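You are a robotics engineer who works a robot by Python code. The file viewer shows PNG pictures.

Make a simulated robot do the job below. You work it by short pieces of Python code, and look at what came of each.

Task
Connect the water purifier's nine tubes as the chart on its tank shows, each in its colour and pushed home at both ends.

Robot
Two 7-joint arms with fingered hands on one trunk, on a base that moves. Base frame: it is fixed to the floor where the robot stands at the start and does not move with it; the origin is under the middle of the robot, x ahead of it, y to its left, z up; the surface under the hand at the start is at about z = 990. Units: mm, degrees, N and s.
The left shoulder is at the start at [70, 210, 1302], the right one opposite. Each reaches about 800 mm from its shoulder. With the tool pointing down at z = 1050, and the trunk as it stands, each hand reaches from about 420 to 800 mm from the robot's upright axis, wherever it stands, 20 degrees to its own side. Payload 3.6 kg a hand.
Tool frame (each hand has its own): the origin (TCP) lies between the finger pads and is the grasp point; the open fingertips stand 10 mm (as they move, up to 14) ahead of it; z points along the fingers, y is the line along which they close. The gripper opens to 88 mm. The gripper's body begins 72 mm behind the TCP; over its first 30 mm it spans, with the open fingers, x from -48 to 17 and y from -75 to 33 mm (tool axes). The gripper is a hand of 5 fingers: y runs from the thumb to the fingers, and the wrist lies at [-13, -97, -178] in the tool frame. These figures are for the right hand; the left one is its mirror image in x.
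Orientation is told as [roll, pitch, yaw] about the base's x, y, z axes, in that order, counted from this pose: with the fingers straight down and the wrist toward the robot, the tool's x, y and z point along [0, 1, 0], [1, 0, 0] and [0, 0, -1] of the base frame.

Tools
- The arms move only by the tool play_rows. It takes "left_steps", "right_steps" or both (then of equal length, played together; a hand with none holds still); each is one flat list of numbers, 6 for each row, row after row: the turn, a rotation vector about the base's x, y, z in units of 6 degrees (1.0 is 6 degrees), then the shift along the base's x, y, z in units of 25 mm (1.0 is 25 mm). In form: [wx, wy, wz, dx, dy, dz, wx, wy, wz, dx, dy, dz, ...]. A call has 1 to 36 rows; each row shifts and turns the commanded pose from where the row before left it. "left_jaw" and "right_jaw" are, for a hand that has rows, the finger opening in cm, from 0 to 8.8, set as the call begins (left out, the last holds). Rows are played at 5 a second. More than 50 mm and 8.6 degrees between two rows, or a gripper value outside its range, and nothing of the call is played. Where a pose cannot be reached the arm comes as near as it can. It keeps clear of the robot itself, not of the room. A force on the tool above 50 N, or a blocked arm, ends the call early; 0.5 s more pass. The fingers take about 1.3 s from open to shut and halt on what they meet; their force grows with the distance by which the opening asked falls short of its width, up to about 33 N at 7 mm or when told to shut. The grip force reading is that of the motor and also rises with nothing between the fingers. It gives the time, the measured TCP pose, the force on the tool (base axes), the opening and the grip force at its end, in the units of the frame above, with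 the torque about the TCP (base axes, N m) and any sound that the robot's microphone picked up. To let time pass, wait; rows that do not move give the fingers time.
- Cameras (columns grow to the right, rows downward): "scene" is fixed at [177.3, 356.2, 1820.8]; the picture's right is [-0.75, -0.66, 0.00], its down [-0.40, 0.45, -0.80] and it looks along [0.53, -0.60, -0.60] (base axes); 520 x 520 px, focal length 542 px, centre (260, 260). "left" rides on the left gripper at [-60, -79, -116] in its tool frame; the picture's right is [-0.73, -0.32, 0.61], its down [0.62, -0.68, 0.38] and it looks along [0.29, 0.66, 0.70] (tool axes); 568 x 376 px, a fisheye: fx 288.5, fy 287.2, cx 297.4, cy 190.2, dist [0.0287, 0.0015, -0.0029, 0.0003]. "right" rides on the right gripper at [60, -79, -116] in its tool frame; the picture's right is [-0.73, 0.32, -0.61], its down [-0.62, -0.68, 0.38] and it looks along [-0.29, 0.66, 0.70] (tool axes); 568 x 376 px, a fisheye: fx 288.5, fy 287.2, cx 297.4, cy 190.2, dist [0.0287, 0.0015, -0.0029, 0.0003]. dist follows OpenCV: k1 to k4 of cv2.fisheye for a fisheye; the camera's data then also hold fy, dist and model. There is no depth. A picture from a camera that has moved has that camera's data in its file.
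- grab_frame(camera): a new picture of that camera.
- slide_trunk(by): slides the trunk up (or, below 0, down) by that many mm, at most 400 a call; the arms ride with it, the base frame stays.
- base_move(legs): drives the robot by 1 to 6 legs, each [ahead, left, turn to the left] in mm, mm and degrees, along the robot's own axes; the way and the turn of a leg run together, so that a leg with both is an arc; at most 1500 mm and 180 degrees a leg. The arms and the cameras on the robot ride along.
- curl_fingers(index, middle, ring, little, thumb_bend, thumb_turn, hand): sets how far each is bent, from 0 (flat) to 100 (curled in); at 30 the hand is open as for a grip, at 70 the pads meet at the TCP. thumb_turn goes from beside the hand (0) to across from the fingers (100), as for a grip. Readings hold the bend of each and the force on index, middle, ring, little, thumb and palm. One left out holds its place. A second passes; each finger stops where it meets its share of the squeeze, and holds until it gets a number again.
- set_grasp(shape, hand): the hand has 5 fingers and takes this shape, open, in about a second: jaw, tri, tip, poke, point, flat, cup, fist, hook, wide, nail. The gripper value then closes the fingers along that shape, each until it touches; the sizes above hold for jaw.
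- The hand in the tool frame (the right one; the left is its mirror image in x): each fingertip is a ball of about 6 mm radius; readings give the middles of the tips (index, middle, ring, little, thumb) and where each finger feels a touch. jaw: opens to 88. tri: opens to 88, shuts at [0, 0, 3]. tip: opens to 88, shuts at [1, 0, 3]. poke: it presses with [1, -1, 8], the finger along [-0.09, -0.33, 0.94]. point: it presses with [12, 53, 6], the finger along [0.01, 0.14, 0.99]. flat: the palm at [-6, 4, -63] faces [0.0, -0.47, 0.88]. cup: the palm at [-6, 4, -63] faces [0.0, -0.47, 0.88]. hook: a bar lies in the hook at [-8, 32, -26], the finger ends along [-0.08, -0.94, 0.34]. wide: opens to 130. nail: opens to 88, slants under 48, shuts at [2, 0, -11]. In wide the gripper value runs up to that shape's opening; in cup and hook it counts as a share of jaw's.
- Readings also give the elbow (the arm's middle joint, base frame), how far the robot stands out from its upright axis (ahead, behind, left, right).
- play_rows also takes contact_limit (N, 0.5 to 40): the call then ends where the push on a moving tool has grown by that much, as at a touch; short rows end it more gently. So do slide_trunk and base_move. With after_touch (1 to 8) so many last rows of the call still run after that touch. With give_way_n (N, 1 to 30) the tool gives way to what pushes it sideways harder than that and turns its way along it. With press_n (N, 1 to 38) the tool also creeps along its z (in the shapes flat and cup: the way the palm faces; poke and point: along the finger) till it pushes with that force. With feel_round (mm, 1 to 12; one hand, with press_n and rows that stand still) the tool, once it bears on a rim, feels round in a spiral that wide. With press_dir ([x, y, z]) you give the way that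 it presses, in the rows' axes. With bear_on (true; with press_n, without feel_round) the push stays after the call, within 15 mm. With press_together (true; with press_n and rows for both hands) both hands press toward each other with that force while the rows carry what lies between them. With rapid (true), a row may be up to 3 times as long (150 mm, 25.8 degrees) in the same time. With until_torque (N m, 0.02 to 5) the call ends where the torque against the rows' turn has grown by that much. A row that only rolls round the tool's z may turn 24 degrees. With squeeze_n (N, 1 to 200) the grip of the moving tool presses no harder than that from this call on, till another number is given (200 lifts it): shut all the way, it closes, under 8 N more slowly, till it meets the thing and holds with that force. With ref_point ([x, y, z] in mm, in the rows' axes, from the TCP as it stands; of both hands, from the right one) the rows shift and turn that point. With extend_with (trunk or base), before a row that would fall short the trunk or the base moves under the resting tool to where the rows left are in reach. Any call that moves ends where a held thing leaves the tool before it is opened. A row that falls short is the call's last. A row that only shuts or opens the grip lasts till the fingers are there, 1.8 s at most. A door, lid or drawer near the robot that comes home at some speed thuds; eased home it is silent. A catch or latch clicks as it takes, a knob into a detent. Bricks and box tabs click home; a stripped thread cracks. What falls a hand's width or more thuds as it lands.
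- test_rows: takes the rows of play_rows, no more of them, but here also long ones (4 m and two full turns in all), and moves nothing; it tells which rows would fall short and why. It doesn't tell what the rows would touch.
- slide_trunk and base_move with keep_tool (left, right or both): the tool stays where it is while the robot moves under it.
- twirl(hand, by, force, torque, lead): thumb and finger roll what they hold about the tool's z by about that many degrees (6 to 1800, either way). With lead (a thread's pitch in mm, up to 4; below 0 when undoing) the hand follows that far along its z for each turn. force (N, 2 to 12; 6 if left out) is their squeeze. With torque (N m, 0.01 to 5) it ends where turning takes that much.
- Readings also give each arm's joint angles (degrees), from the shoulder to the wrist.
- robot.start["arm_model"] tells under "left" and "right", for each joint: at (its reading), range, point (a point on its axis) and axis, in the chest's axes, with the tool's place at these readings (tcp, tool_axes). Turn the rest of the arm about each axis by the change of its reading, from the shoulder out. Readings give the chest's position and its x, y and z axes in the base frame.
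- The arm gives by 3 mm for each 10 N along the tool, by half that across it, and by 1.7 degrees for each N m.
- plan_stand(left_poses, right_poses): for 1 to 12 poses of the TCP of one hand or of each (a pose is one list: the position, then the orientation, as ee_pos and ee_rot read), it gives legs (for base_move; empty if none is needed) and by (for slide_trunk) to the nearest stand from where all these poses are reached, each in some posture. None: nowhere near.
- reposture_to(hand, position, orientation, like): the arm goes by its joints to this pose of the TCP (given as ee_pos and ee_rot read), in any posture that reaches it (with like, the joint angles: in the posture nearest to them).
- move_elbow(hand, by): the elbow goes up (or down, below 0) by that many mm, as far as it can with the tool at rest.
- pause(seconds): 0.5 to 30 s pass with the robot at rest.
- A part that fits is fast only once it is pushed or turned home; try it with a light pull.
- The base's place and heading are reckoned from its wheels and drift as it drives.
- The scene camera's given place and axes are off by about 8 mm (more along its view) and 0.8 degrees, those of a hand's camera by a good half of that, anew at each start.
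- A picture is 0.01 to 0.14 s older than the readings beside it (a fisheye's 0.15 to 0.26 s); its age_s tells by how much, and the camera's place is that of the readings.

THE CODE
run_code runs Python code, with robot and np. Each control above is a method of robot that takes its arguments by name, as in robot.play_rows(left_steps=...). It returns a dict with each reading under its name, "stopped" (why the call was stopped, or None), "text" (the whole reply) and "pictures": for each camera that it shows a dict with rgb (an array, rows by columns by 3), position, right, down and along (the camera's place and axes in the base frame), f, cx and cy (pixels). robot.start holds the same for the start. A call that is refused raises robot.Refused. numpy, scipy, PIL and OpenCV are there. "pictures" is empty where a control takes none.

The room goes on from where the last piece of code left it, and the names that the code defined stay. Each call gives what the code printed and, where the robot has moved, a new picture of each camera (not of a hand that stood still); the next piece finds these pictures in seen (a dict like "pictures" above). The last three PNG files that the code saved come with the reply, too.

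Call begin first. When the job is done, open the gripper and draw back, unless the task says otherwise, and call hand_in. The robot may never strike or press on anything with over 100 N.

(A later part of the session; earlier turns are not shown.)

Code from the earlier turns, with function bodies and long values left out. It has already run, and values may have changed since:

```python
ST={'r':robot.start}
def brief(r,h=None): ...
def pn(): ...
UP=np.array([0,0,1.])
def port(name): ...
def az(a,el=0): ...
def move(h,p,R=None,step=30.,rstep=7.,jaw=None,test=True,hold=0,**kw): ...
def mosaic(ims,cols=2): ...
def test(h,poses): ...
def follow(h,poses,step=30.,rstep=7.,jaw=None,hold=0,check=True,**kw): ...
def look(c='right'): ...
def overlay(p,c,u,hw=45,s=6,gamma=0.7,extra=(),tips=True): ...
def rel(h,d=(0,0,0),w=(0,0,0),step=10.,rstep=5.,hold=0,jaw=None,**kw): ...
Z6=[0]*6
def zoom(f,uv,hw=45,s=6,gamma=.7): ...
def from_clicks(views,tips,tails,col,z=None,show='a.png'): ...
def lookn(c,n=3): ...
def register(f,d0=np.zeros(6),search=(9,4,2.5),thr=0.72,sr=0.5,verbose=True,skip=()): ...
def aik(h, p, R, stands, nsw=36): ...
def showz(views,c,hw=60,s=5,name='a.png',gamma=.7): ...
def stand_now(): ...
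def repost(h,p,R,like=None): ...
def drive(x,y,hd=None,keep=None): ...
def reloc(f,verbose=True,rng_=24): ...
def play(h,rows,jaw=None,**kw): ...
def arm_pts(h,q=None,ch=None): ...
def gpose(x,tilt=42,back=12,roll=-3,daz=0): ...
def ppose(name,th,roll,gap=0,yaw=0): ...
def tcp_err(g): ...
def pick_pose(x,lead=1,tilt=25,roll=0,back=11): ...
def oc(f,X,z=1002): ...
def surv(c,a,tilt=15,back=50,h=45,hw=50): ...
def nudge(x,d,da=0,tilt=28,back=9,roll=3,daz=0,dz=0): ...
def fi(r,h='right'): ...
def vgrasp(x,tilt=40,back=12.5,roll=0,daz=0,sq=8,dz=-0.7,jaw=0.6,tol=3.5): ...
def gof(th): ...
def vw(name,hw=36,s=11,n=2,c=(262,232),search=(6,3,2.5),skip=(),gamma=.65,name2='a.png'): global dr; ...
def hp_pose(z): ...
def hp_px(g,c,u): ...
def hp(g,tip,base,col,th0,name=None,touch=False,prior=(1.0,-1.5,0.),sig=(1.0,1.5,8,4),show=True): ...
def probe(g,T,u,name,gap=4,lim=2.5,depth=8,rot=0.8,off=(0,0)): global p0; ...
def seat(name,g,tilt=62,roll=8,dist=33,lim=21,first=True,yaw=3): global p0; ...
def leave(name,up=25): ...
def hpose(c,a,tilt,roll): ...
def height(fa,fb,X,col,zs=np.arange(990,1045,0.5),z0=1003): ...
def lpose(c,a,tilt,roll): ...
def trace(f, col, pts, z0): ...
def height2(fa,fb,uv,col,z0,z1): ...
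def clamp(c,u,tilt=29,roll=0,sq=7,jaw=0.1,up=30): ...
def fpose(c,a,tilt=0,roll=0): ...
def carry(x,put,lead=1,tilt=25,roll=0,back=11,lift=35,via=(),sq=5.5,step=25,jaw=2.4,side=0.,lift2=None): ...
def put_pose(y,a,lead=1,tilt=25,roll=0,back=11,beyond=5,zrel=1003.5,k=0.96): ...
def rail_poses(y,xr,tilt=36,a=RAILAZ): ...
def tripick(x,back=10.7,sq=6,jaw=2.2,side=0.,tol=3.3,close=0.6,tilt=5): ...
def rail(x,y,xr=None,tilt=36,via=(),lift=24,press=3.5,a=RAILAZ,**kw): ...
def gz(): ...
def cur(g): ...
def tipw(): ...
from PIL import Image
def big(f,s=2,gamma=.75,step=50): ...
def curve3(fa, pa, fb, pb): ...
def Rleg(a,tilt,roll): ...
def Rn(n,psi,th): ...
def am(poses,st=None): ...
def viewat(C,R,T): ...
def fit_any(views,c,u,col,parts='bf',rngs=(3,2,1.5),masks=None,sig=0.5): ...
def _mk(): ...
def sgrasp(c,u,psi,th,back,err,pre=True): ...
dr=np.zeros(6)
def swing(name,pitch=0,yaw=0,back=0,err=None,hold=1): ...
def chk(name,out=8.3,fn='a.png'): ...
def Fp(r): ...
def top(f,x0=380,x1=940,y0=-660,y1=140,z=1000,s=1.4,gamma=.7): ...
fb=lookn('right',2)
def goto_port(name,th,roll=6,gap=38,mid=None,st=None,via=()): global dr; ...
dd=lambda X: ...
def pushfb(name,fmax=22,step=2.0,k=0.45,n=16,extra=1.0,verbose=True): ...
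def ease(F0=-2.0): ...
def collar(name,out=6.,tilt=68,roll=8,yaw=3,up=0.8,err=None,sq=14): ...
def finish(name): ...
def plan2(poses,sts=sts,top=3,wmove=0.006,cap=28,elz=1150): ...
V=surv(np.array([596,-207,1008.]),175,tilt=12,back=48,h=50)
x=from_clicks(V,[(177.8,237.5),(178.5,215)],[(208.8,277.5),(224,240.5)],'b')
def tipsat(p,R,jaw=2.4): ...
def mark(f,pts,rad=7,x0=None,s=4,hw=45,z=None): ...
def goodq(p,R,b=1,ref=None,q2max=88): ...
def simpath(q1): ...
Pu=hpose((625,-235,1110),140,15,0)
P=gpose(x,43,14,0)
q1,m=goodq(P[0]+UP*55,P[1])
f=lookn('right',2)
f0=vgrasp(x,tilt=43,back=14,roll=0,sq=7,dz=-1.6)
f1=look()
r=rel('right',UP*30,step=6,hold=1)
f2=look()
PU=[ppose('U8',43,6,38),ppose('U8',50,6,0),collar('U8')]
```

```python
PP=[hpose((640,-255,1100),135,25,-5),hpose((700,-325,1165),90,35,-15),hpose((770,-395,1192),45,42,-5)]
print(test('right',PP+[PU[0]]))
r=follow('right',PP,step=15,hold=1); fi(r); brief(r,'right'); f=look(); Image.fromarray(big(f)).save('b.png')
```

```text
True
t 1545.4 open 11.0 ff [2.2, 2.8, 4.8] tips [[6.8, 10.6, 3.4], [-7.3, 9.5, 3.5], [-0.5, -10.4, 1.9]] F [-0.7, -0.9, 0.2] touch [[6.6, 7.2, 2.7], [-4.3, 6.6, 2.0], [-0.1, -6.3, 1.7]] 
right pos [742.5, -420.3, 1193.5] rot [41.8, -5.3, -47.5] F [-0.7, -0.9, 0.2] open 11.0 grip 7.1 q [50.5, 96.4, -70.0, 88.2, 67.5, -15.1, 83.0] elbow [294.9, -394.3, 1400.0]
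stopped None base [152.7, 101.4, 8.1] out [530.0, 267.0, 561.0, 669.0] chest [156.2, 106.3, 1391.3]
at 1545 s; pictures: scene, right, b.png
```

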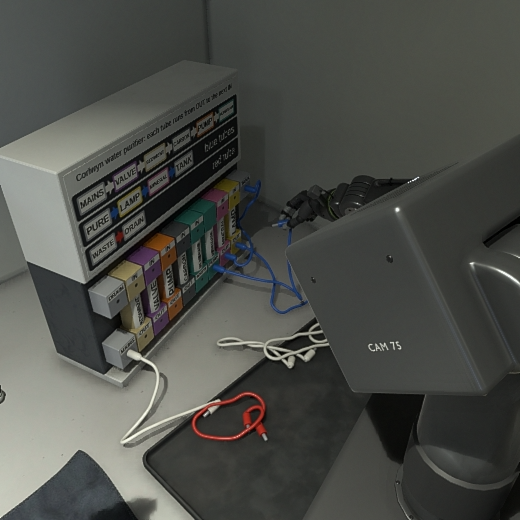

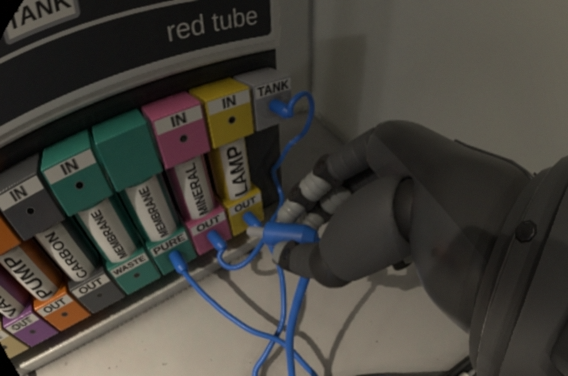

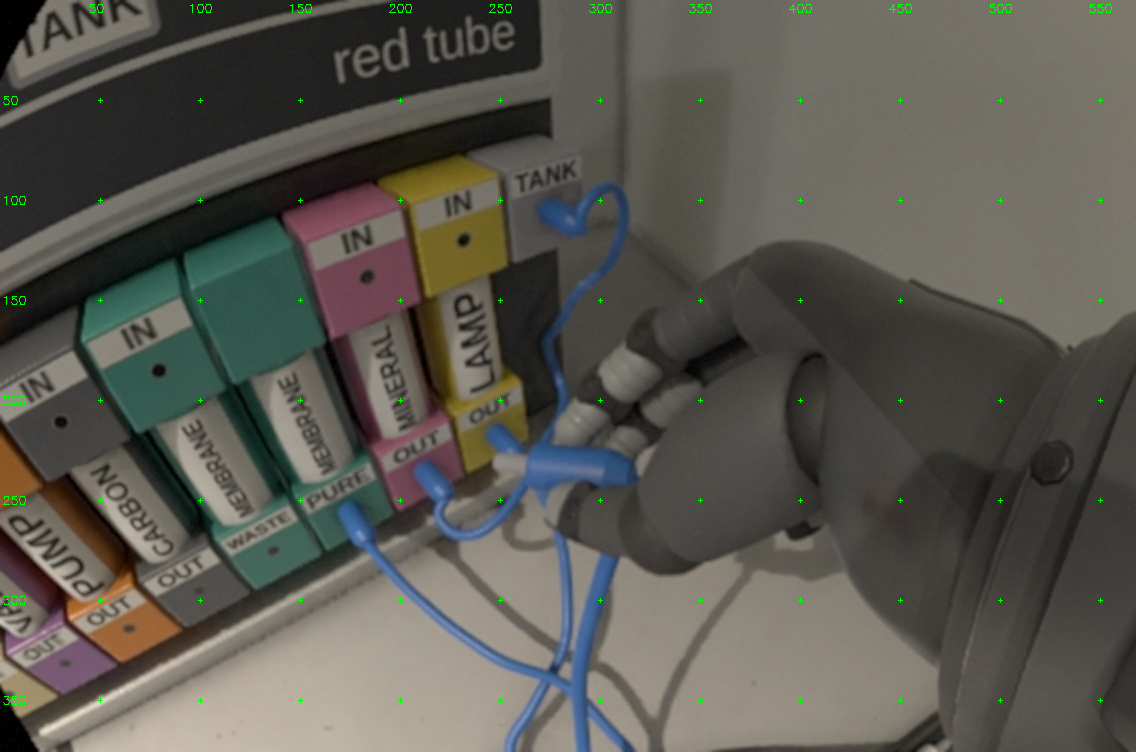

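```python
g=goto_port('U8',43,via=[hpose((830,-425,1190),20,43,4)])
```

```text
t 1548.2 open 11.8 ff [2.6, 2.5, 4.9] tips [[7.3, 11.1, 1.7], [-7.3, 9.5, 3.5], [-0.4, -11.1, 1.2]] F [0.24, -0.28, -0.15] touch [[4.7, 7.1, 2.8], [-5.3, 5.9, 2.4], [0.3, -6.1, 2.1]] 
right pos [848.9, -446.0, 1190.9] rot [43.0, 5.9, -79.0] F [-0.1, 0.3, -0.7] open 11.8 grip 7.0 q [61.7, 70.1, -61.7, 63.0, 46.8, -47.2, 109.3] elbow [408.2, -353.4, 1346.1]
stopped None base [152.6, 101.4, 8.1] out [627.0, 267.0, 561.0, 690.0] chest [156.7, 106.3, 1391.3]
reg right [-1.04  0.73  0.49  0.    0.01  0.  ] {'U7': 0.0, 'U8': 0.0}
hole px [212.6 215.1]
at 1548 s; pictures: scene, right, a.png
```

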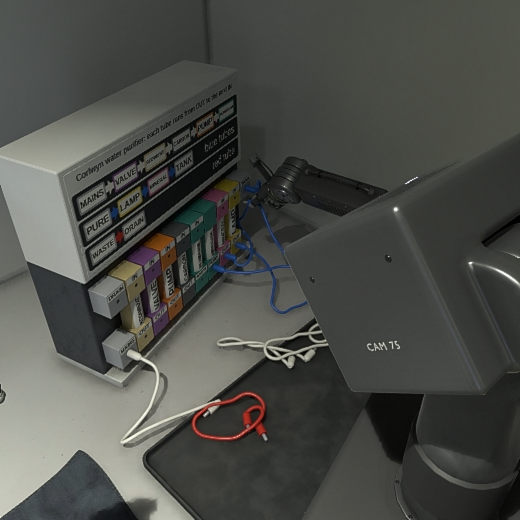

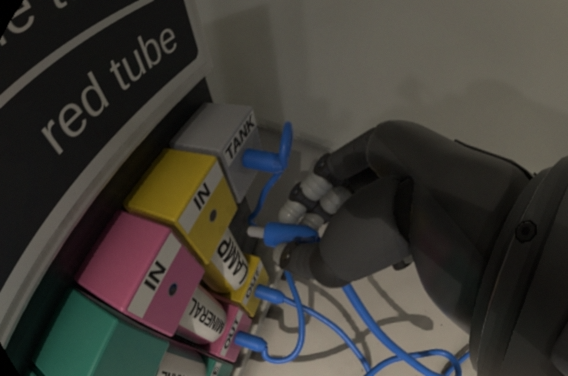

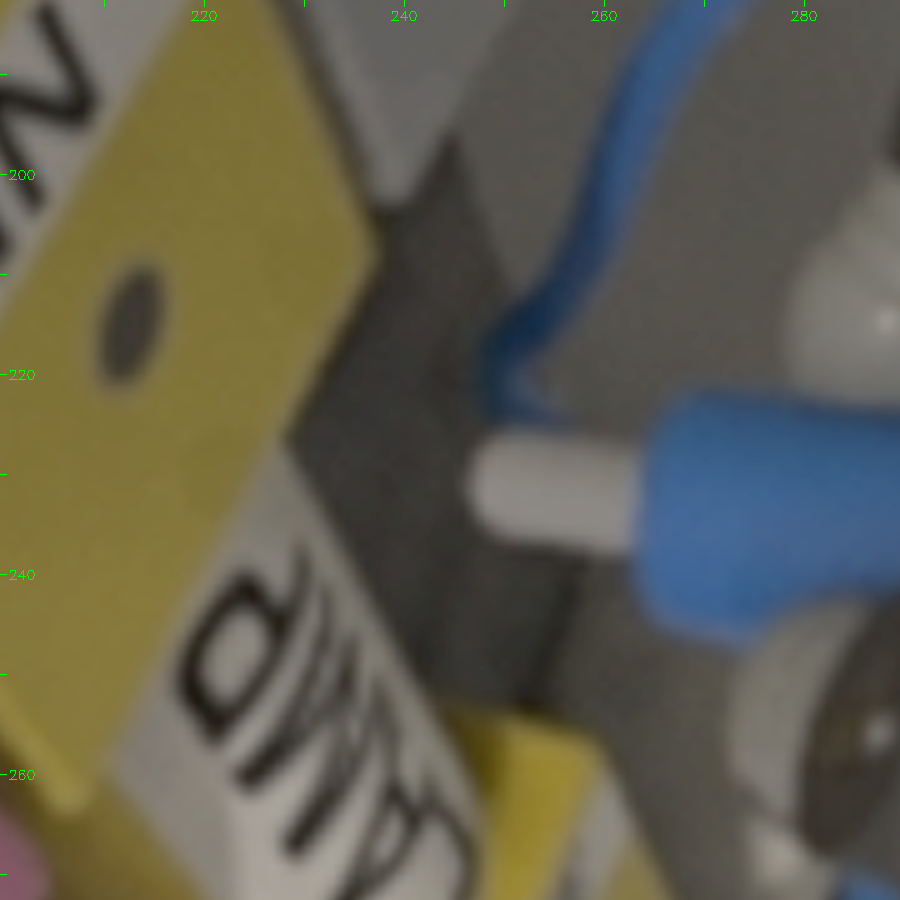

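```python
T,u=hp(g,(246.6,230.7),(263.4,233.0),'b',43,'U8',sig=(1.2,1.5,8,8))
g=probe(g,T,u,'U8',rot=0.85)
```

```text
front,ey,ev,th,yaw [14.9  1.7 -2.6 47.8 -4.5] cost 0.8 nE 9 apex [246.6 230.7] base [263.5 233. ]
tip rel port (n,r,up): [-23.04  -1.79  -4.44] axis az/el err [ 5.2 -4.4]
adv 5.0 F(n,r,z) [-1.2 -0.4  0.2] ff [2.5, 2.8, 0.0, 0.1, 5.2, 0.1] stop 
t 1552.1 open 10.7 ff [2.5, 2.8, 5.2] tips [[7.3, 9.5, 1.7], [-8.0, 8.8, 2.9], [-0.4, -11.1, 1.2]] F [-1.3, 0.2, 0.2] touch [[6.4, 6.1, 4.6], [-6.0, 6.2, 0.8], [-0.4, -6.1, 1.5]] stopped in row 11 (right 
register: too few 1
hole px [255.5 229.6]
at 1552 s; pictures: scene, right, b.png, a.png
```

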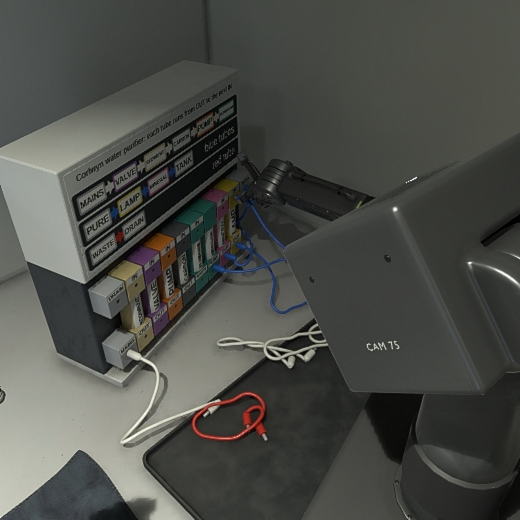

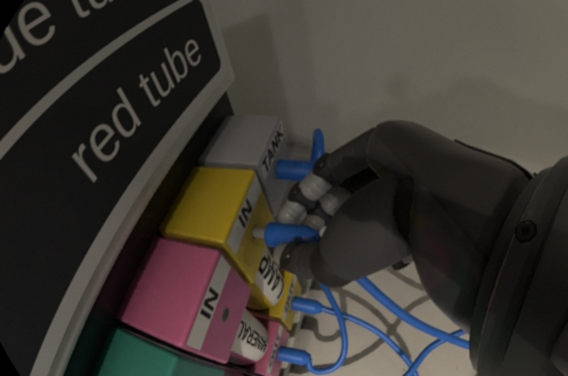

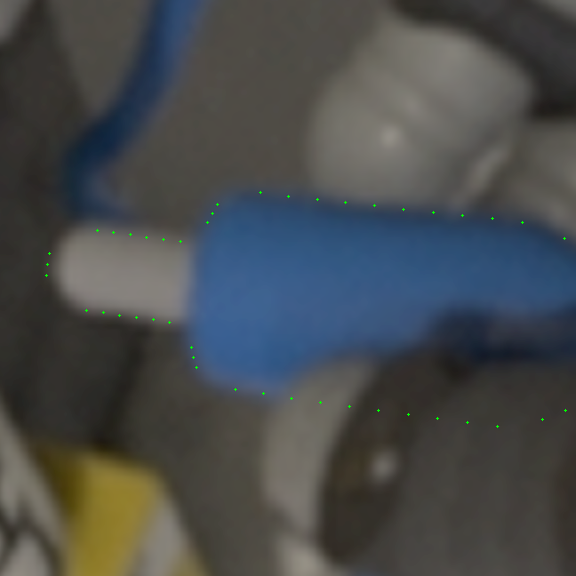

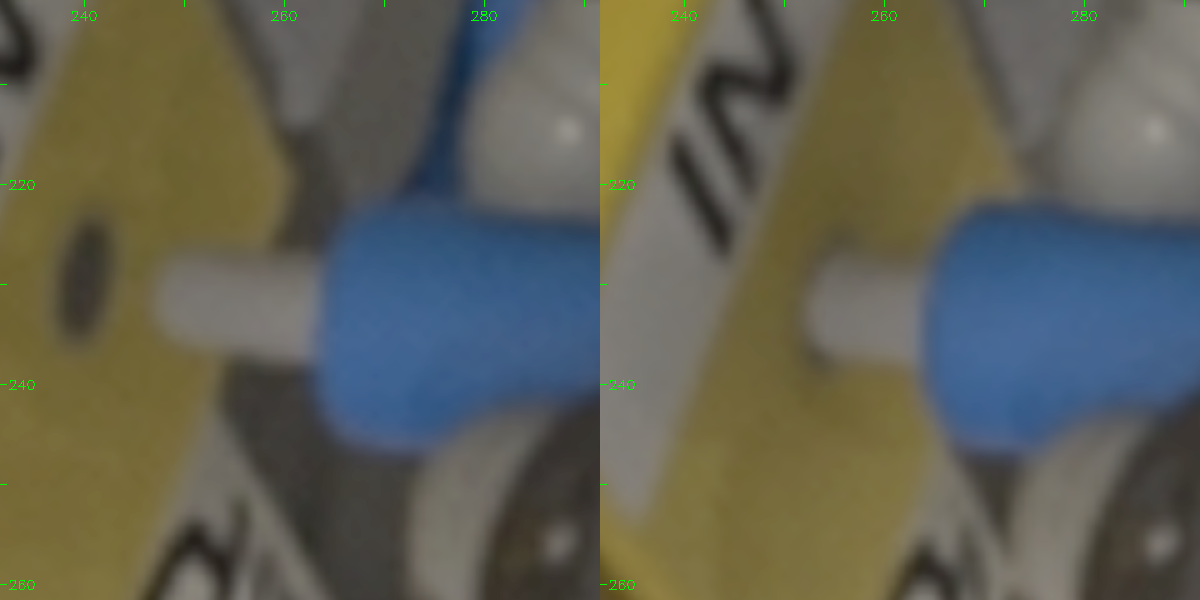

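```python
r=play('right',[Z6]*4,jaw=0.2,squeeze_n=13); fi(r); f0=look()
ok=pushfb('U8',fmax=17,n=9); f1=look()
Image.fromarray(mosaic([zoom(v,(275,235),40,6,.65) for v in (f0,f1)],2)).save('a.png')
```

```text
t 1553.1 open 10.5 ff [4.0, 4.1, 7.3] tips [[7.3, 10.5, 2.9], [-8.0, 8.8, 2.9], [-1.0, -9.3, 1.7]] F [-0.53, 0.3, -0.31] touch [[5.9, 7.6, 3.7], [-5.8, 6.1, 0.6], [-0.2, -5.9, 2.1]] 
([1.9, 0.2, 0.6], [-3.2, 0.3, -0.3])
([3.0, 0.7, 0.5], [-6.6, 0.0, 0.0])
([1.4, -0.0, 1.1], [-8.8, -0.3, 0.4])
([3.0, 0.8, 1.4], [-11.5, -0.8, -0.2])
([4.3, 1.1, 1.4], [-13.0, -0.5, -0.1])
([5.9, 1.2, 1.7], [-15.7, -0.2, -0.6])
([7.2, 1.3, 1.4], [-16.4, -0.2, -0.2])
([9.0, 1.2, 1.4], [-16.6, -0.5, -1.9])
([10.6, 1.3, 0.6], [-16.9, 0.1, -0.4])
t 1562.4 open 10.8 ff [7.9, 8.0, 13.2] tips [[6.9, 8.8, 2.5], [-7.3, 9.6, 1.9], [0.0, -9.3, 2.0]] F [-16.54, -3.23, -0.39] touch [[5.1, 5.5, 3.5], [-4.9, 6.1, 0.8], [0.0, -5.9, 2.5]] 
NO SNAP U8
at 1562 s; pictures: scene, right, left, a.png
```

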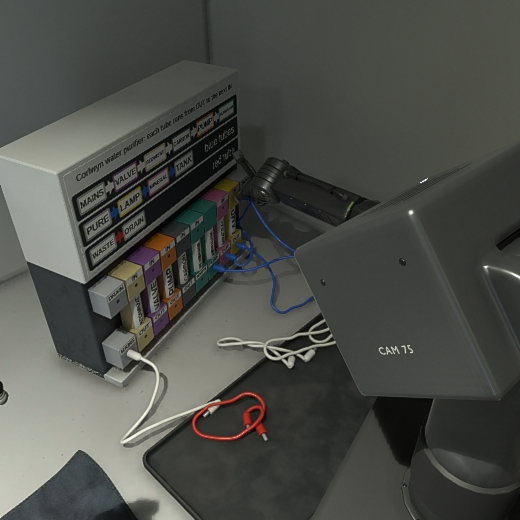

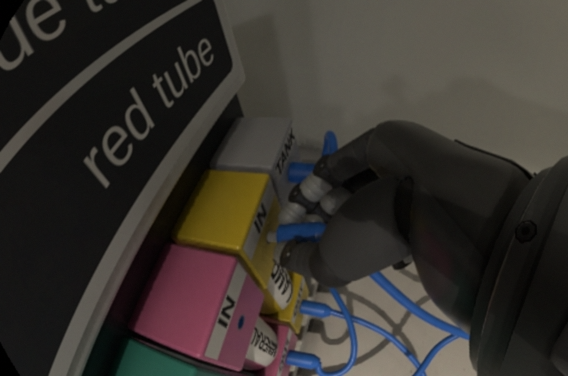

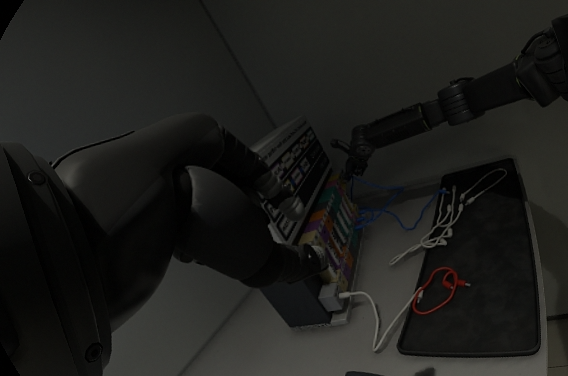

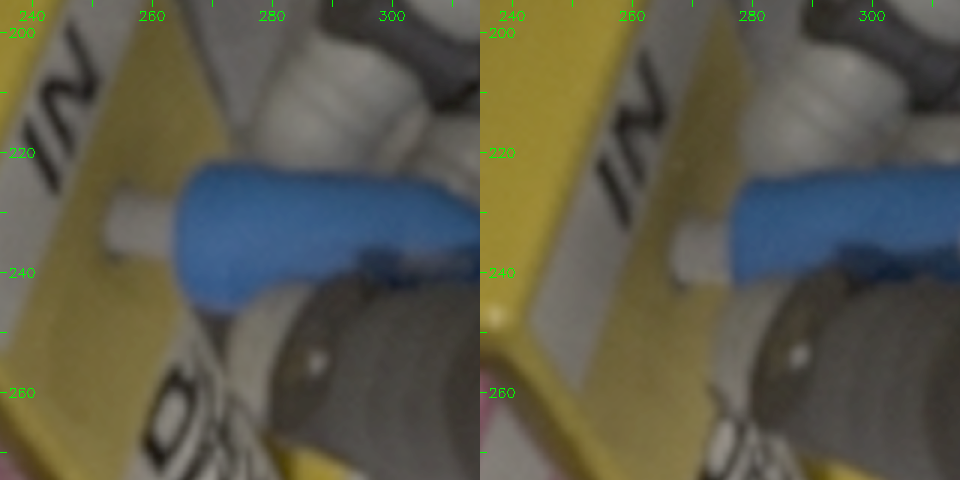

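```python
r=ease(-2.5); g=chk('U8',out=7.0); print(gz())
```

```text
eased [-1.   1.1  1.2]
[ 908.6 -409.  1190.5]
at 1568 s; pictures: scene, right, left, a.png
```

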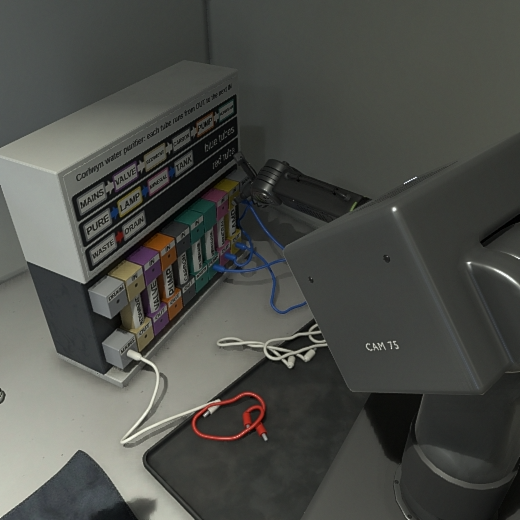

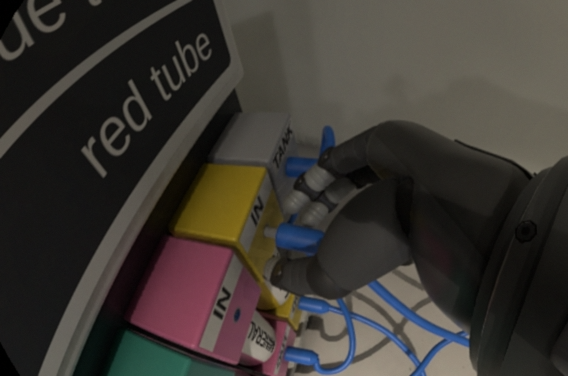

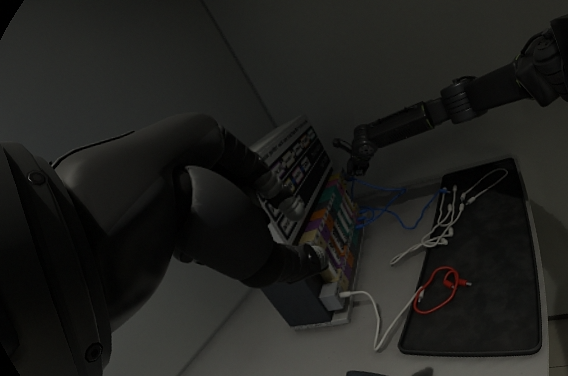

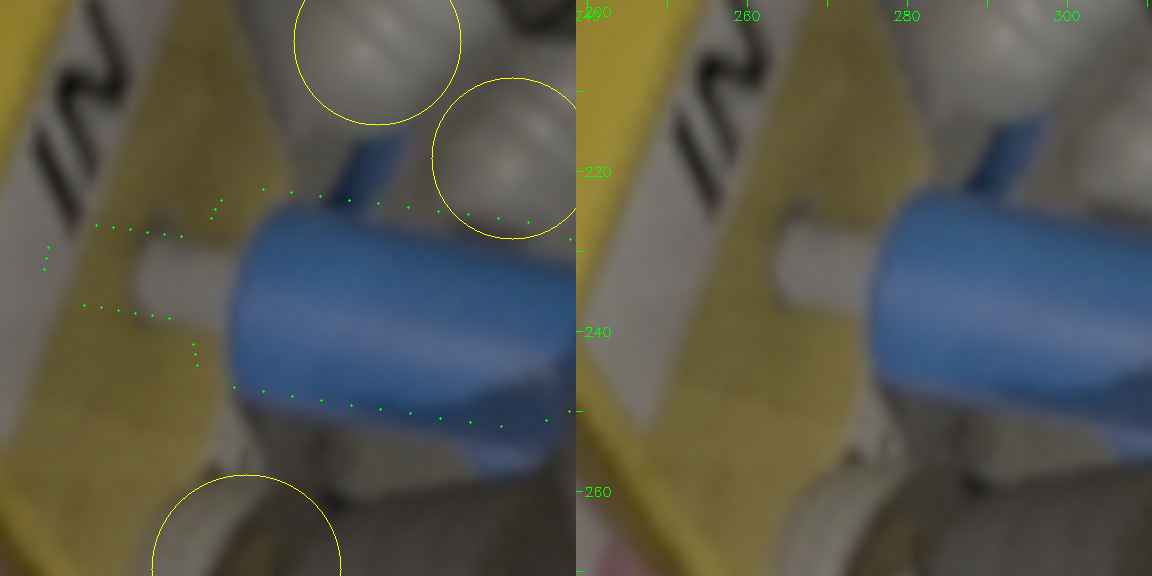

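```python
p,R=collar('U8',8.3,up=0.5)
r=move('right',p,R,step=4,rstep=3,hold=1,jaw=2.8); f=lookn('right',2); g,d,obs=register(f,dr*[1,1,1,0,0,0],search=(6,3,2.5),skip=('U8',)); f0=g
Image.fromarray(mosaic([overlay(g,port('U8')-8.3*pn(),pn(),hw=40,s=7),zoom(g,(275,235),40,7,.65)],2)).save('a.png')
```

```text
register: too few 1
at 1570 s; pictures: scene, right, a.png
```

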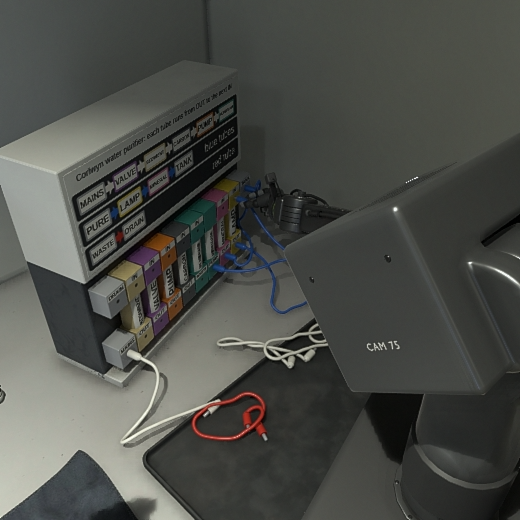

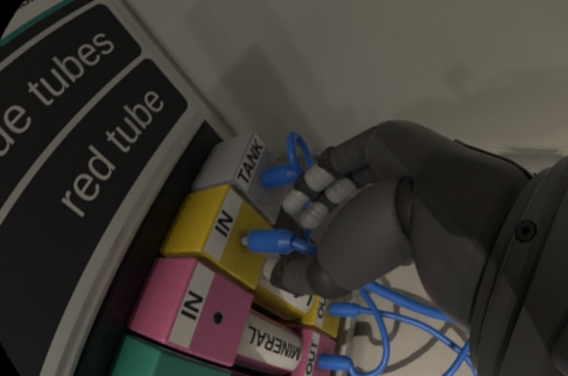

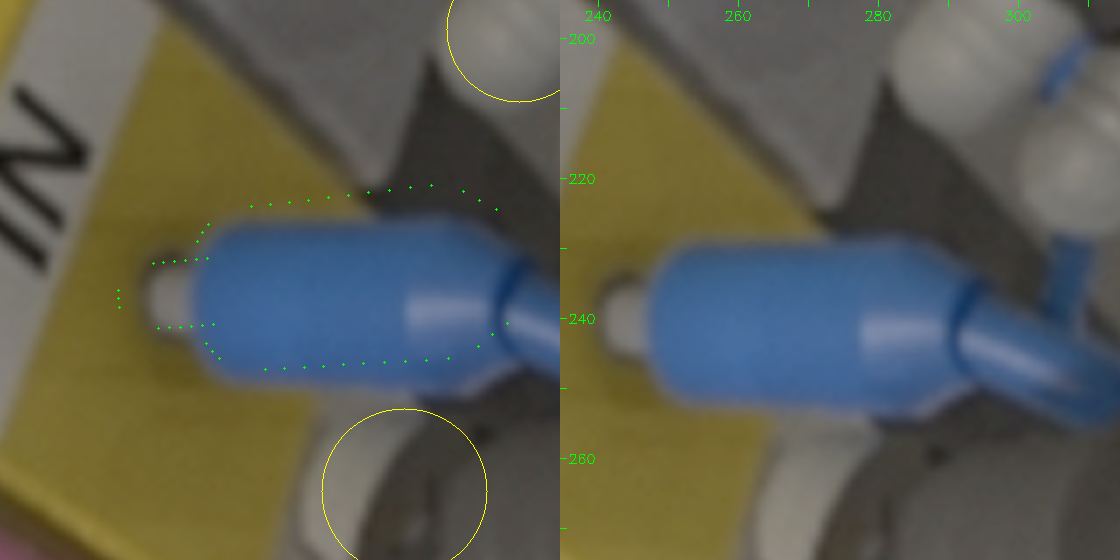

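```python
r=play('right',[Z6]*7,jaw=0,squeeze_n=14); fi(r); f1=look()
ok=pushfb('U8',fmax=23,n=14); f2=look()
Image.fromarray(mosaic([zoom(v,(275,235),40,6,.65) for v in (f1,f2)],2)).save('a.png')
```

```text
t 1572.8 open 0.0 ff [6.7, 14.2, 11.1] tips [[6.4, 0.8, 3.1], [-6.5, 4.7, 5.0], [2.0, -7.8, 1.9]] F [-1.78, -0.66, -0.12] touch [[3.6, 1.4, 7.9], [-3.2, 3.2, 10.2], [1.0, -4.9, 5.2]] 
HEARD snap
([-2.4, 2.2, -0.3], [-6.9, 0.7, -0.0])
([-0.6, 2.6, 0.0], [-9.8, 1.1, 0.2])
([1.1, 2.9, 0.5], [-11.1, 1.5, 0.2])
([3.0, 3.5, 0.7], [-12.3, 0.8, 0.6])
([4.9, 3.9, 0.8], [-11.3, 0.7, 0.2])
t 1578.0 open 0.0 ff [0.0, 8.0, 9.4] tips [[6.6, 0.1, 2.7], [-5.8, 4.1, 5.5], [2.3, -8.2, 2.0]] F [-10.94, -2.75, 0.18] touch [[-4.1, 2.6, 8.5], [0.4, -4.9, 4.8]] 
SEATED U8
at 1578 s; pictures: scene, right, a.png
```

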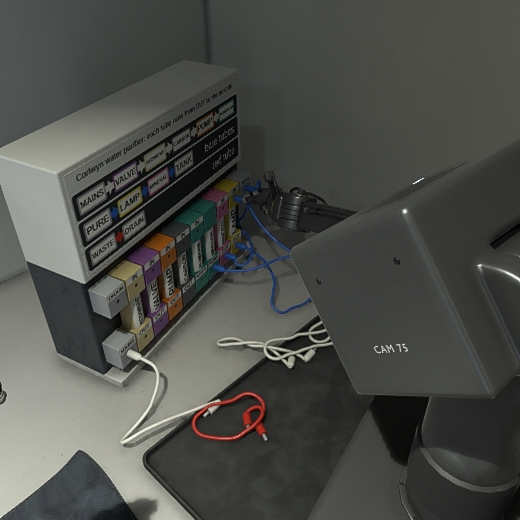

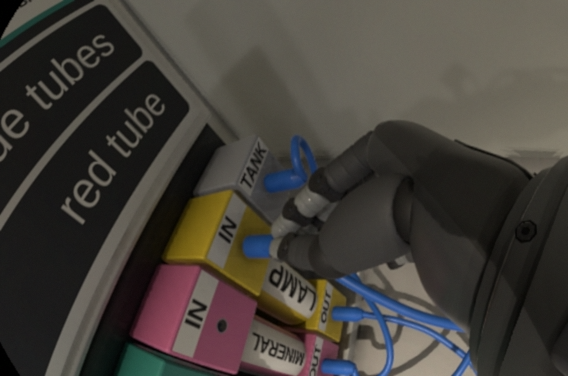

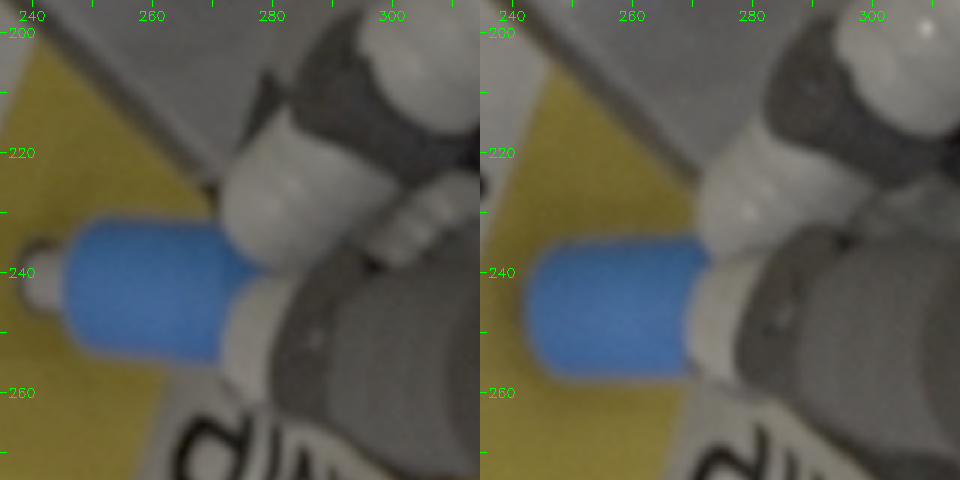

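```python
def finish(name):
    for i in range(4):
        r=rel('right',pn()*2.0,step=2,hold=3); F=Fp(r); print('final',F)
        if -F[0]>15.5: break
    ease(); return leave(name)
g=finish('U8')
r=follow('right',[hpose((760,-450,1230),30,45,0),hpose((660,-490,1130),70,5,-5)],step=25,hold=0)
r=follow('right',[hpose((640,-545,1075),85,-12,0)],step=25,hold=2); fa=lookn('right',2); brief(r,'right')
Image.fromarray(big(fa)).save('a.png')
```

```text
final [-11.9   0.6   0.6]
final [-14.5   0.4   1.1]
final [-17.5   0.1   0.3]
eased [-1.6  2.3  2.3]
register: too few 1
right pos [608.6, -563.5, 1077.8] rot [-11.9, 0.2, -7.3] F [0.1, -0.2, 0.4] open 26.8 grip 0.1 q [40.0, 96.9, -77.2, 69.7, 113.3, -19.5, -23.7] elbow [293.8, -398.6, 1401.2]
stopped None base [152.7, 101.4, 8.1] out [457.0, 267.0, 561.0, 769.0] chest [156.2, 105.1, 1390.3]
at 1593 s; pictures: scene, right, b.png, a.png
```

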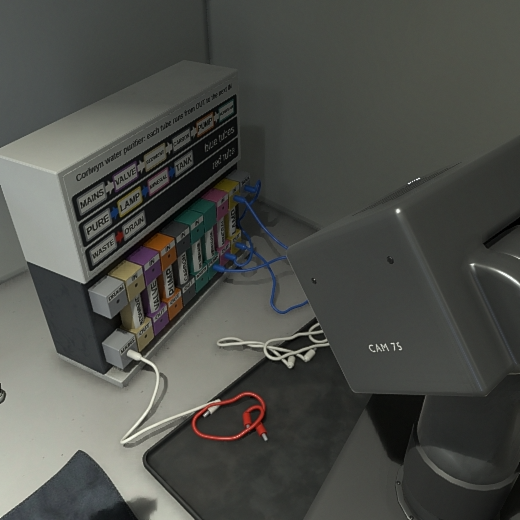

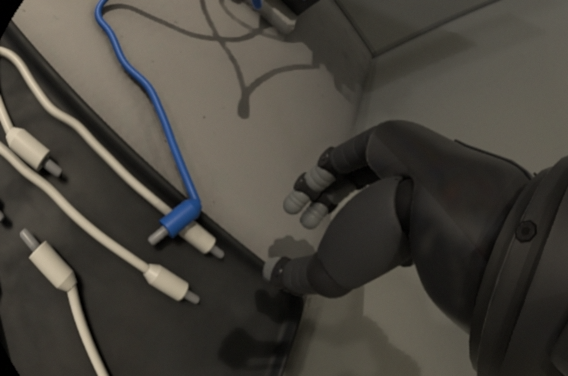

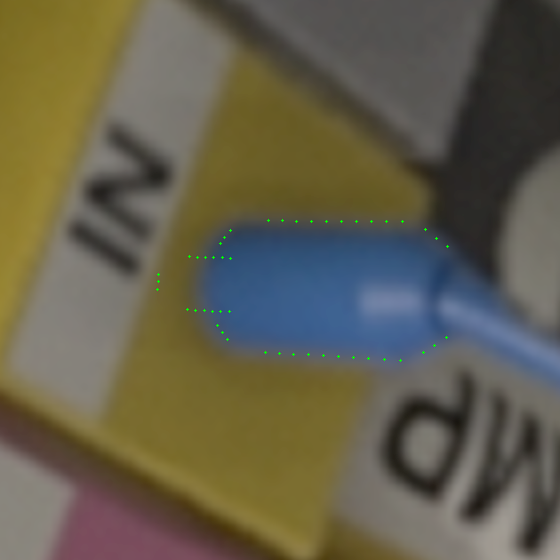

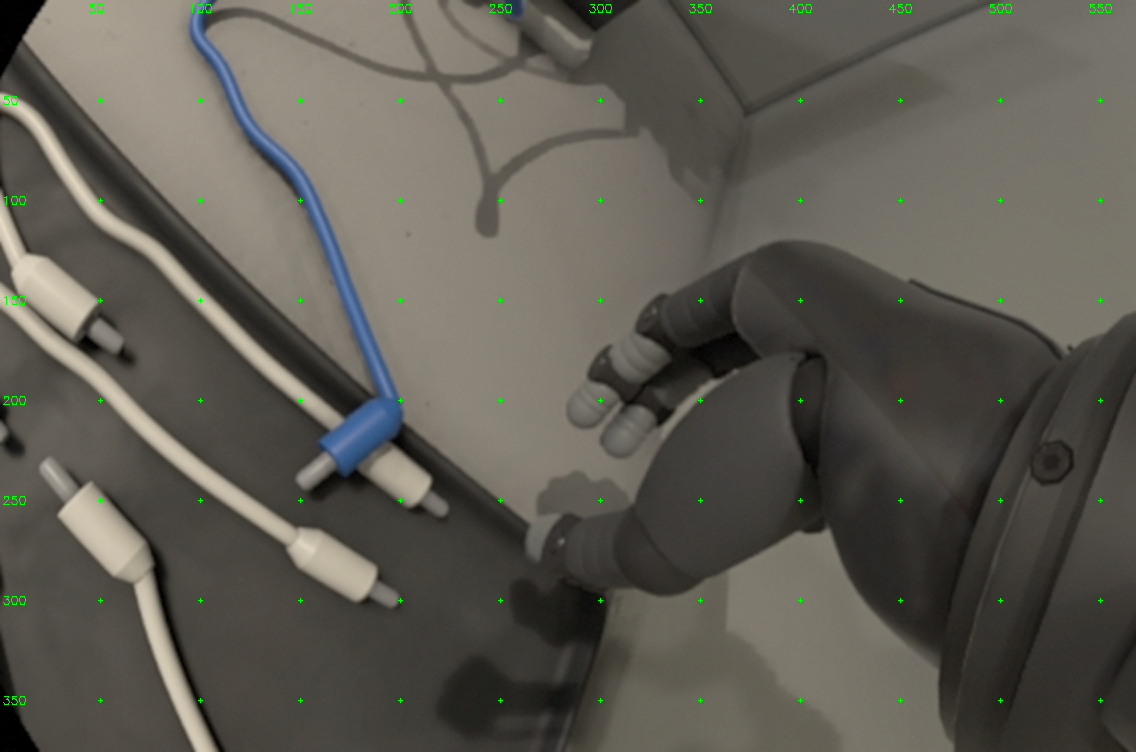

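```python
r=follow('right',[hpose((665,-520,1060),120,-5,-22)],step=25,hold=2); fb=lookn('right',2); V=[fa,fb]
showz(V,np.array([635,-508,1010.]),hw=50,s=6)
sts2=np.array([(x_,y_,h_,1385) for y_ in (15,40,70) for x_,h_ in ((240,0),(205,0),(160,0),(205,-15),(160,-15),(205,15),(205,-30),(160,-30),(205,30))],float)
for a_,th_,ro_ in ((160,30,-20),(145,30,-20),(145,40,-20),(135,40,-15),(135,40,0),(120,40,0)):
    P=gpose(np.array([624,-504,1008,a_,-15.]),th_,14,ro_); print(a_,th_,ro_,'wrist',(P[0]+P[1]@[-13,-97,-178]).round(),end=' '); plan2([P],sts2,top=1,wmove=0)
```

```text
TEST: right hand would fall short: row 5, 6 (row 5: joint 1, 3 at its end (1 is at the shoulder); short by 7.0 mm and 7.0 degrees; the last pose is in reach with the trunk moved by -50.0 mm; with extend_with the robot looks for a place from which the rows are in reach)
Traceback (most recent call last):
  File "code283", line 1, in <module>
    r=follow('right',[hpose((665,-520,1060),120,-5,-22)],step=25,hold=2); fb=lookn('right',2); V=[fa,fb]
  File "code22", line 16, in follow
    if check and not test(h,poses): raise RuntimeError('not reachable')
                                    ^^^^^^^^^^^^^^^^^^^^^^^^^^^^^^^^^^^
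RuntimeError: not reachable
at 1593 s; pictures: scene
```

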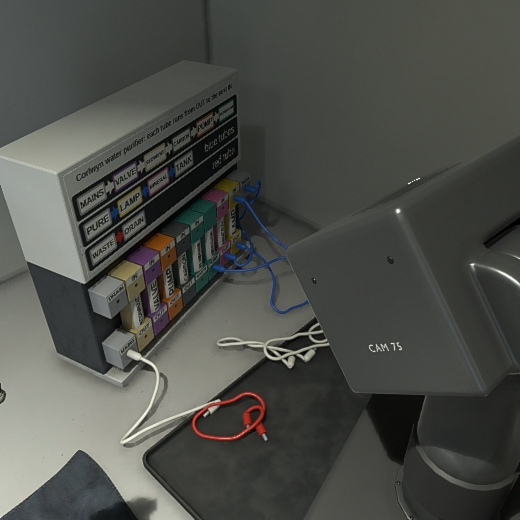

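```python
sts2=np.array([(x_,y_,h_,1385) for y_ in (15,40,70) for x_,h_ in ((240,0),(205,0),(160,0),(205,-15),(160,-15),(205,15),(205,-30),(160,-30),(205,30))],float)
for a_,th_,ro_ in ((160,30,-20),(160,30,0),(145,30,-20),(145,30,0),(145,40,-20),(145,40,0),(135,40,-15),(135,40,0),(120,40,0)):
    P=gpose(np.array([624,-504,1008,a_,-15.]),th_,14,ro_); print(a_,th_,ro_,'wrist',(P[0]+P[1]@[-13,-97,-178]).round(),end=' '); plan2([P],sts2,top=1,wmove=0)
```

```text
160 30 -20 wrist [ 654. -667. 1142.] stand [160. 104.  10.] margin -50 now -50 [[39, 57, 33, 11, 48, -122, -121], [39, 57, 33, 11, 48, -122, -121]]
160 30 0 wrist [ 659. -620. 1183.] stand [240.  15.   0.] margin -3 now -50 [[73, 60, -127, 33, 164, -84, -113], [73, 60, -127, 33, 164, -84, -113]]
145 30 -20 wrist [ 611. -669. 1142.] stand [160. 104.  10.] margin -50 now -50 [[33, 59, 25, 11, 70, -113, -111], [33, 59, 25, 11, 70, -113, -111]]
145 30 0 wrist [ 628. -625. 1183.] stand [240.  15.   0.] margin 7 now -50 [[68, 69, -111, 44, 157, -74, -99], [68, 69, -111, 44, 157, -74, -99]]
145 40 -20 wrist [ 638. -680. 1131.] stand [160. 104.  10.] margin -50 now -50 [[36, 57, 37, 11, 53, -121, -106], [36, 57, 37, 11, 53, -121, -106]]
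145 40 0 wrist [ 652. -642. 1170.] stand [160. 104.  10.] margin -50 now -50 [[42, 57, 29, 11, 42, -110, -98], [42, 57, 29, 11, 42, -110, -98]]
135 40 -15 wrist [ 611. -671. 1142.] stand [160. 104.  10.] margin -50 now -50 [[33, 59, 25, 11, 70, -111, -97], [33, 59, 25, 11, 70, -111, -97]]
135 40 0 wrist [ 627. -645. 1170.] stand [240.  15.   0.] margin -4 now -50 [[57, 63, -95, 27, 154, -85, -89], [57, 63, -95, 27, 154, -85, -89]]
120 40 0 wrist [ 591. -641. 1170.] stand [240.  15.   0.] margin 11 now -50 [[39, 73, -68, 46, 147, -70, -74], [39, 73, -68, 46, 147, -70, -74]]
at 1593 s; pictures: none, as the robot has not moved
```

```python
for a_,th_,ro_ in ((160,35,20),(160,40,28),(150,35,20),(150,40,20),(150,40,28),(140,40,20)):
    P=gpose(np.array([624,-504,1008,a_,-15.]),th_,14,ro_); print(a_,th_,ro_,'wrist',(P[0]+P[1]@[-13,-97,-178]).round(),end=' '); plan2([P],sts2,top=2,wmove=0)
```

```text
160 35 20 wrist [ 686. -572. 1201.] stand [240.  15.   0.] margin 10 now -50 [[83, 63, -128, 50, 140, -71, -87], [83, 63, -128, 50, 140, -71, -87]]
stand [205.  15.  15.] margin 9 now -50 [[83, 77, -138, 46, 151, -72, -94], [83, 77, -138, 46, 151, -72, -94]]
160 40 28 wrist [ 704. -559. 1199.] stand [205.  15.  15.] margin 8 now -50 [[81, 74, -135, 44, 145, -73, -84], [81, 74, -135, 44, 145, -73, -84]]
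stand [240.  15.   0.] margin 7 now -50 [[81, 60, -126, 47, 135, -74, -77], [81, 60, -126, 47, 135, -74, -77]]
150 35 20 wrist [ 673. -582. 1201.] stand [240.  15.   0.] margin 13 now -50 [[83, 65, -128, 51, 143, -68, -80], [83, 65, -128, 51, 143, -68, -80]]
stand [205.  15.  15.] margin 10 now -50 [[83, 79, -137, 46, 154, -69, -87], [83, 79, -137, 46, 154, -69, -87]]
150 40 20 wrist [ 683. -592. 1195.] stand [240.  15.   0.] margin 7 now -50 [[83, 59, -139, 41, 156, -74, -84], [83, 59, -139, 41, 156, -74, -84]]
stand [205.  15.  15.] margin 2 now -50 [[64, 75, -116, 35, 152, -79, -86], [64, 75, -116, 35, 152, -79, -86]]
150 40 28 wrist [ 693. -572. 1199.] stand [205.  15.  15.] margin 9 now -50 [[78, 75, -131, 42, 148, -72, -77], [78, 75, -131, 42, 148, -72, -77]]
stand [240.  15.   0.] margin 8 now -50 [[80, 61, -125, 46, 137, -73, -70], [80, 61, -125, 46, 137, -73, -70]]
140 40 20 wrist [ 667. -601. 1195.] stand [240.  15.   0.] margin 8 now -50 [[75, 65, -118, 43, 144, -73, -72], [75, 65, -118, 43, 144, -73, -72]]
stand [205.  15.  15.] margin 6 now -50 [[63, 77, -116, 37, 155, -75, -79], [63, 77, -116, 37, 155, -75, -79]]
at 1593 s; pictures: none, as the robot has not moved
```

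```python
r=follow('right',[hpose((690,-480,1120),85,0,0)],step=25,hold=0)
r=drive(195,20,0,keep='right'); r=drive(238,16,0,keep='right'); brief(r,'right')
f=lookn('right',2); g,d,obs=reloc(f); print(stand_now())
Pa=hpose((650,-545,1062),100,-5,10); Pb=hpose((672,-505,1058),130,5,-5); am([Pa,Pb]); print(test('right',[Pa,Pb]))
```

```text
base [ 199.1   21.3   -0.1 1391.2] None
base [ 234.8   18.5    0.3 1389.9] None
right pos [661.4, -498.9, 1123.7] rot [-0.1, 0.0, -7.0] F [0.1, -0.6, -0.6] open 26.8 grip 0.1 q [42.3, 95.1, -61.9, 103.2, 73.9, -35.0, 24.3] elbow [287.6, -504.6, 1400.1]
stopped None base [224.2, 13.7, -1.7] out [503.0, 267.0, 561.0, 583.0] chest [227.2, 13.7, 1389.9]
register: too few 0
[ 234.76   18.47    0.33 1389.9 ]
[ 650. -545. 1065.] (32, [-34, 109, -14, 85, -41, 19, 138], [383, -480, 1455]) (47, [-9, 93, -20, 85, 103, -34, -23], [334, -496, 1395])
[ 672. -505. 1061.] (28, [85, 82, -119, 66, -24, 52, 92], [374, -489, 1371]) (25, [30, 81, -51, 66, 138, -56, -80], [357, -488, 1339])
True
at 1599 s; pictures: scene, right, left
```

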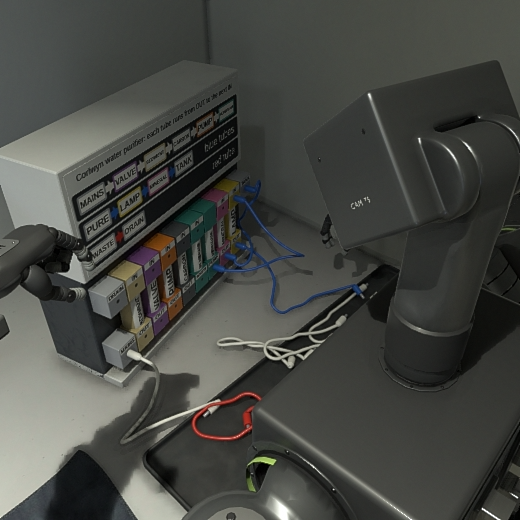

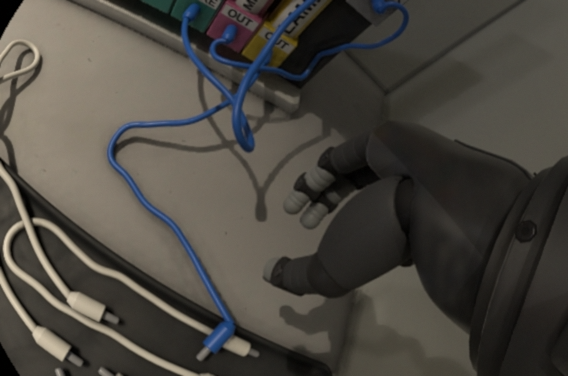

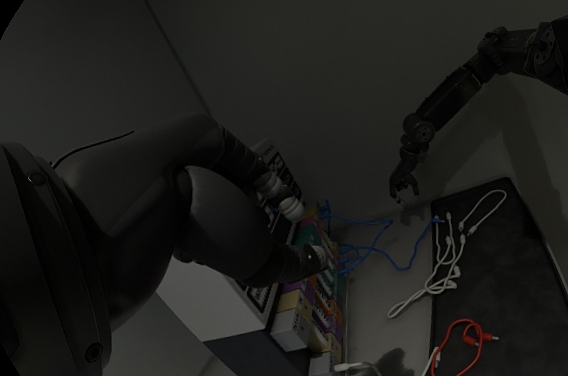

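```python
r=follow('right',[Pa],step=20,hold=2); fa=lookn('right',2)
r=follow('right',[Pb],step=20,hold=2); fb=lookn('right',2); V=[fa,fb]; brief(r,'right')
showz(V,np.array([635,-508,1010.]),hw=50,s=6)
```

```text
right pos [644.4, -525.8, 1060.7] rot [4.9, -5.1, 38.0] F [-0.7, 0.0, -1.2] open 26.8 grip 0.0 q [38.0, 82.7, -62.4, 67.6, 141.7, -54.2, -81.1] elbow [328.8, -500.8, 1348.5]
stopped None base [224.1, 13.7, -1.7] out [484.0, 267.0, 561.0, 681.0] chest [227.9, 13.0, 1390.0]
at 1602 s; pictures: scene, right, a.png
```

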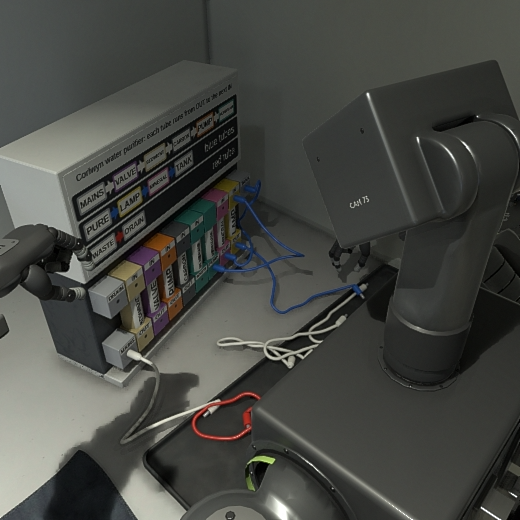

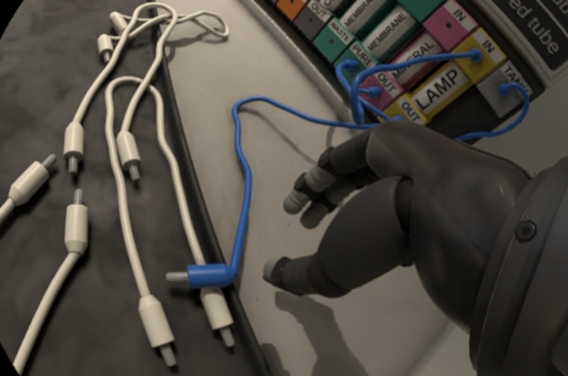

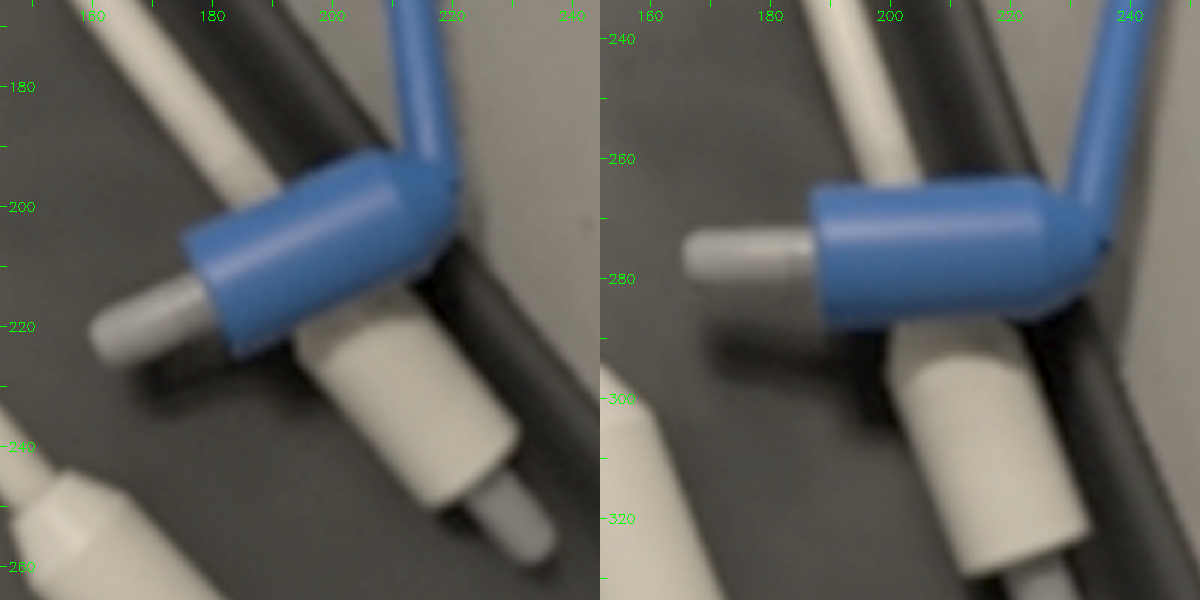

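```python
x=from_clicks(V,[(160,222.5),(165.5,276)],[(219,197.5),(235,274.5)],'b')
print('tail',x[:3]-28*az(x[3],x[4]),'tip',x[:3]+13*az(x[3],x[4]))
xw=from_clicks(V,[(235.5,258),(229,346)],[(189,200),(202,270)],'w',z=1002,show=None)
for th_,ro_,bk in ((28,8,11),(35,10,11)):
    P=gpose(x,th_,bk,ro_); print(np.round(tipsat(*P,2.0),1)); am([P])
Image.fromarray(mosaic([mark(v,tipsat(*P,2.0),z=1006) for v in V],2)).save('b.png')
```

```text
len 41.1 plug [ 628.4 -500.5 1008.9  163.5  -11.6] [47, 47] 0.25
tail [ 654.74 -508.32 1014.56] tip [ 616.24 -496.89 1006.3 ]
len 51.0 plug [ 639.4 -542.  1002.   -93.    -0. ] [26, 27] 0.27
[[ 637.6 -485.7 1010.8]
 [ 650.2 -490.4 1006.9]
 [ 633.7 -519.1 1013.4]]
[ 640. -503. 1014.] (3, [83, 58, -143, 39, -15, 78, 70], [480, -439, 1347]) (3, [81, 59, -137, 39, 160, -78, -108], [475, -441, 1343])
[[ 638.  -485.7 1011. ]
 [ 649.9 -490.7 1005.6]
 [ 633.6 -519.  1013.9]]
[ 640. -504. 1014.] (-10, [74, 48, -154, 20, 2, 91, 70], [506, -406, 1306]) (-10, [73, 49, -144, 20, 172, -91, -108], [503, -408, 1305])
at 1602 s; pictures: a.png, b.png
```

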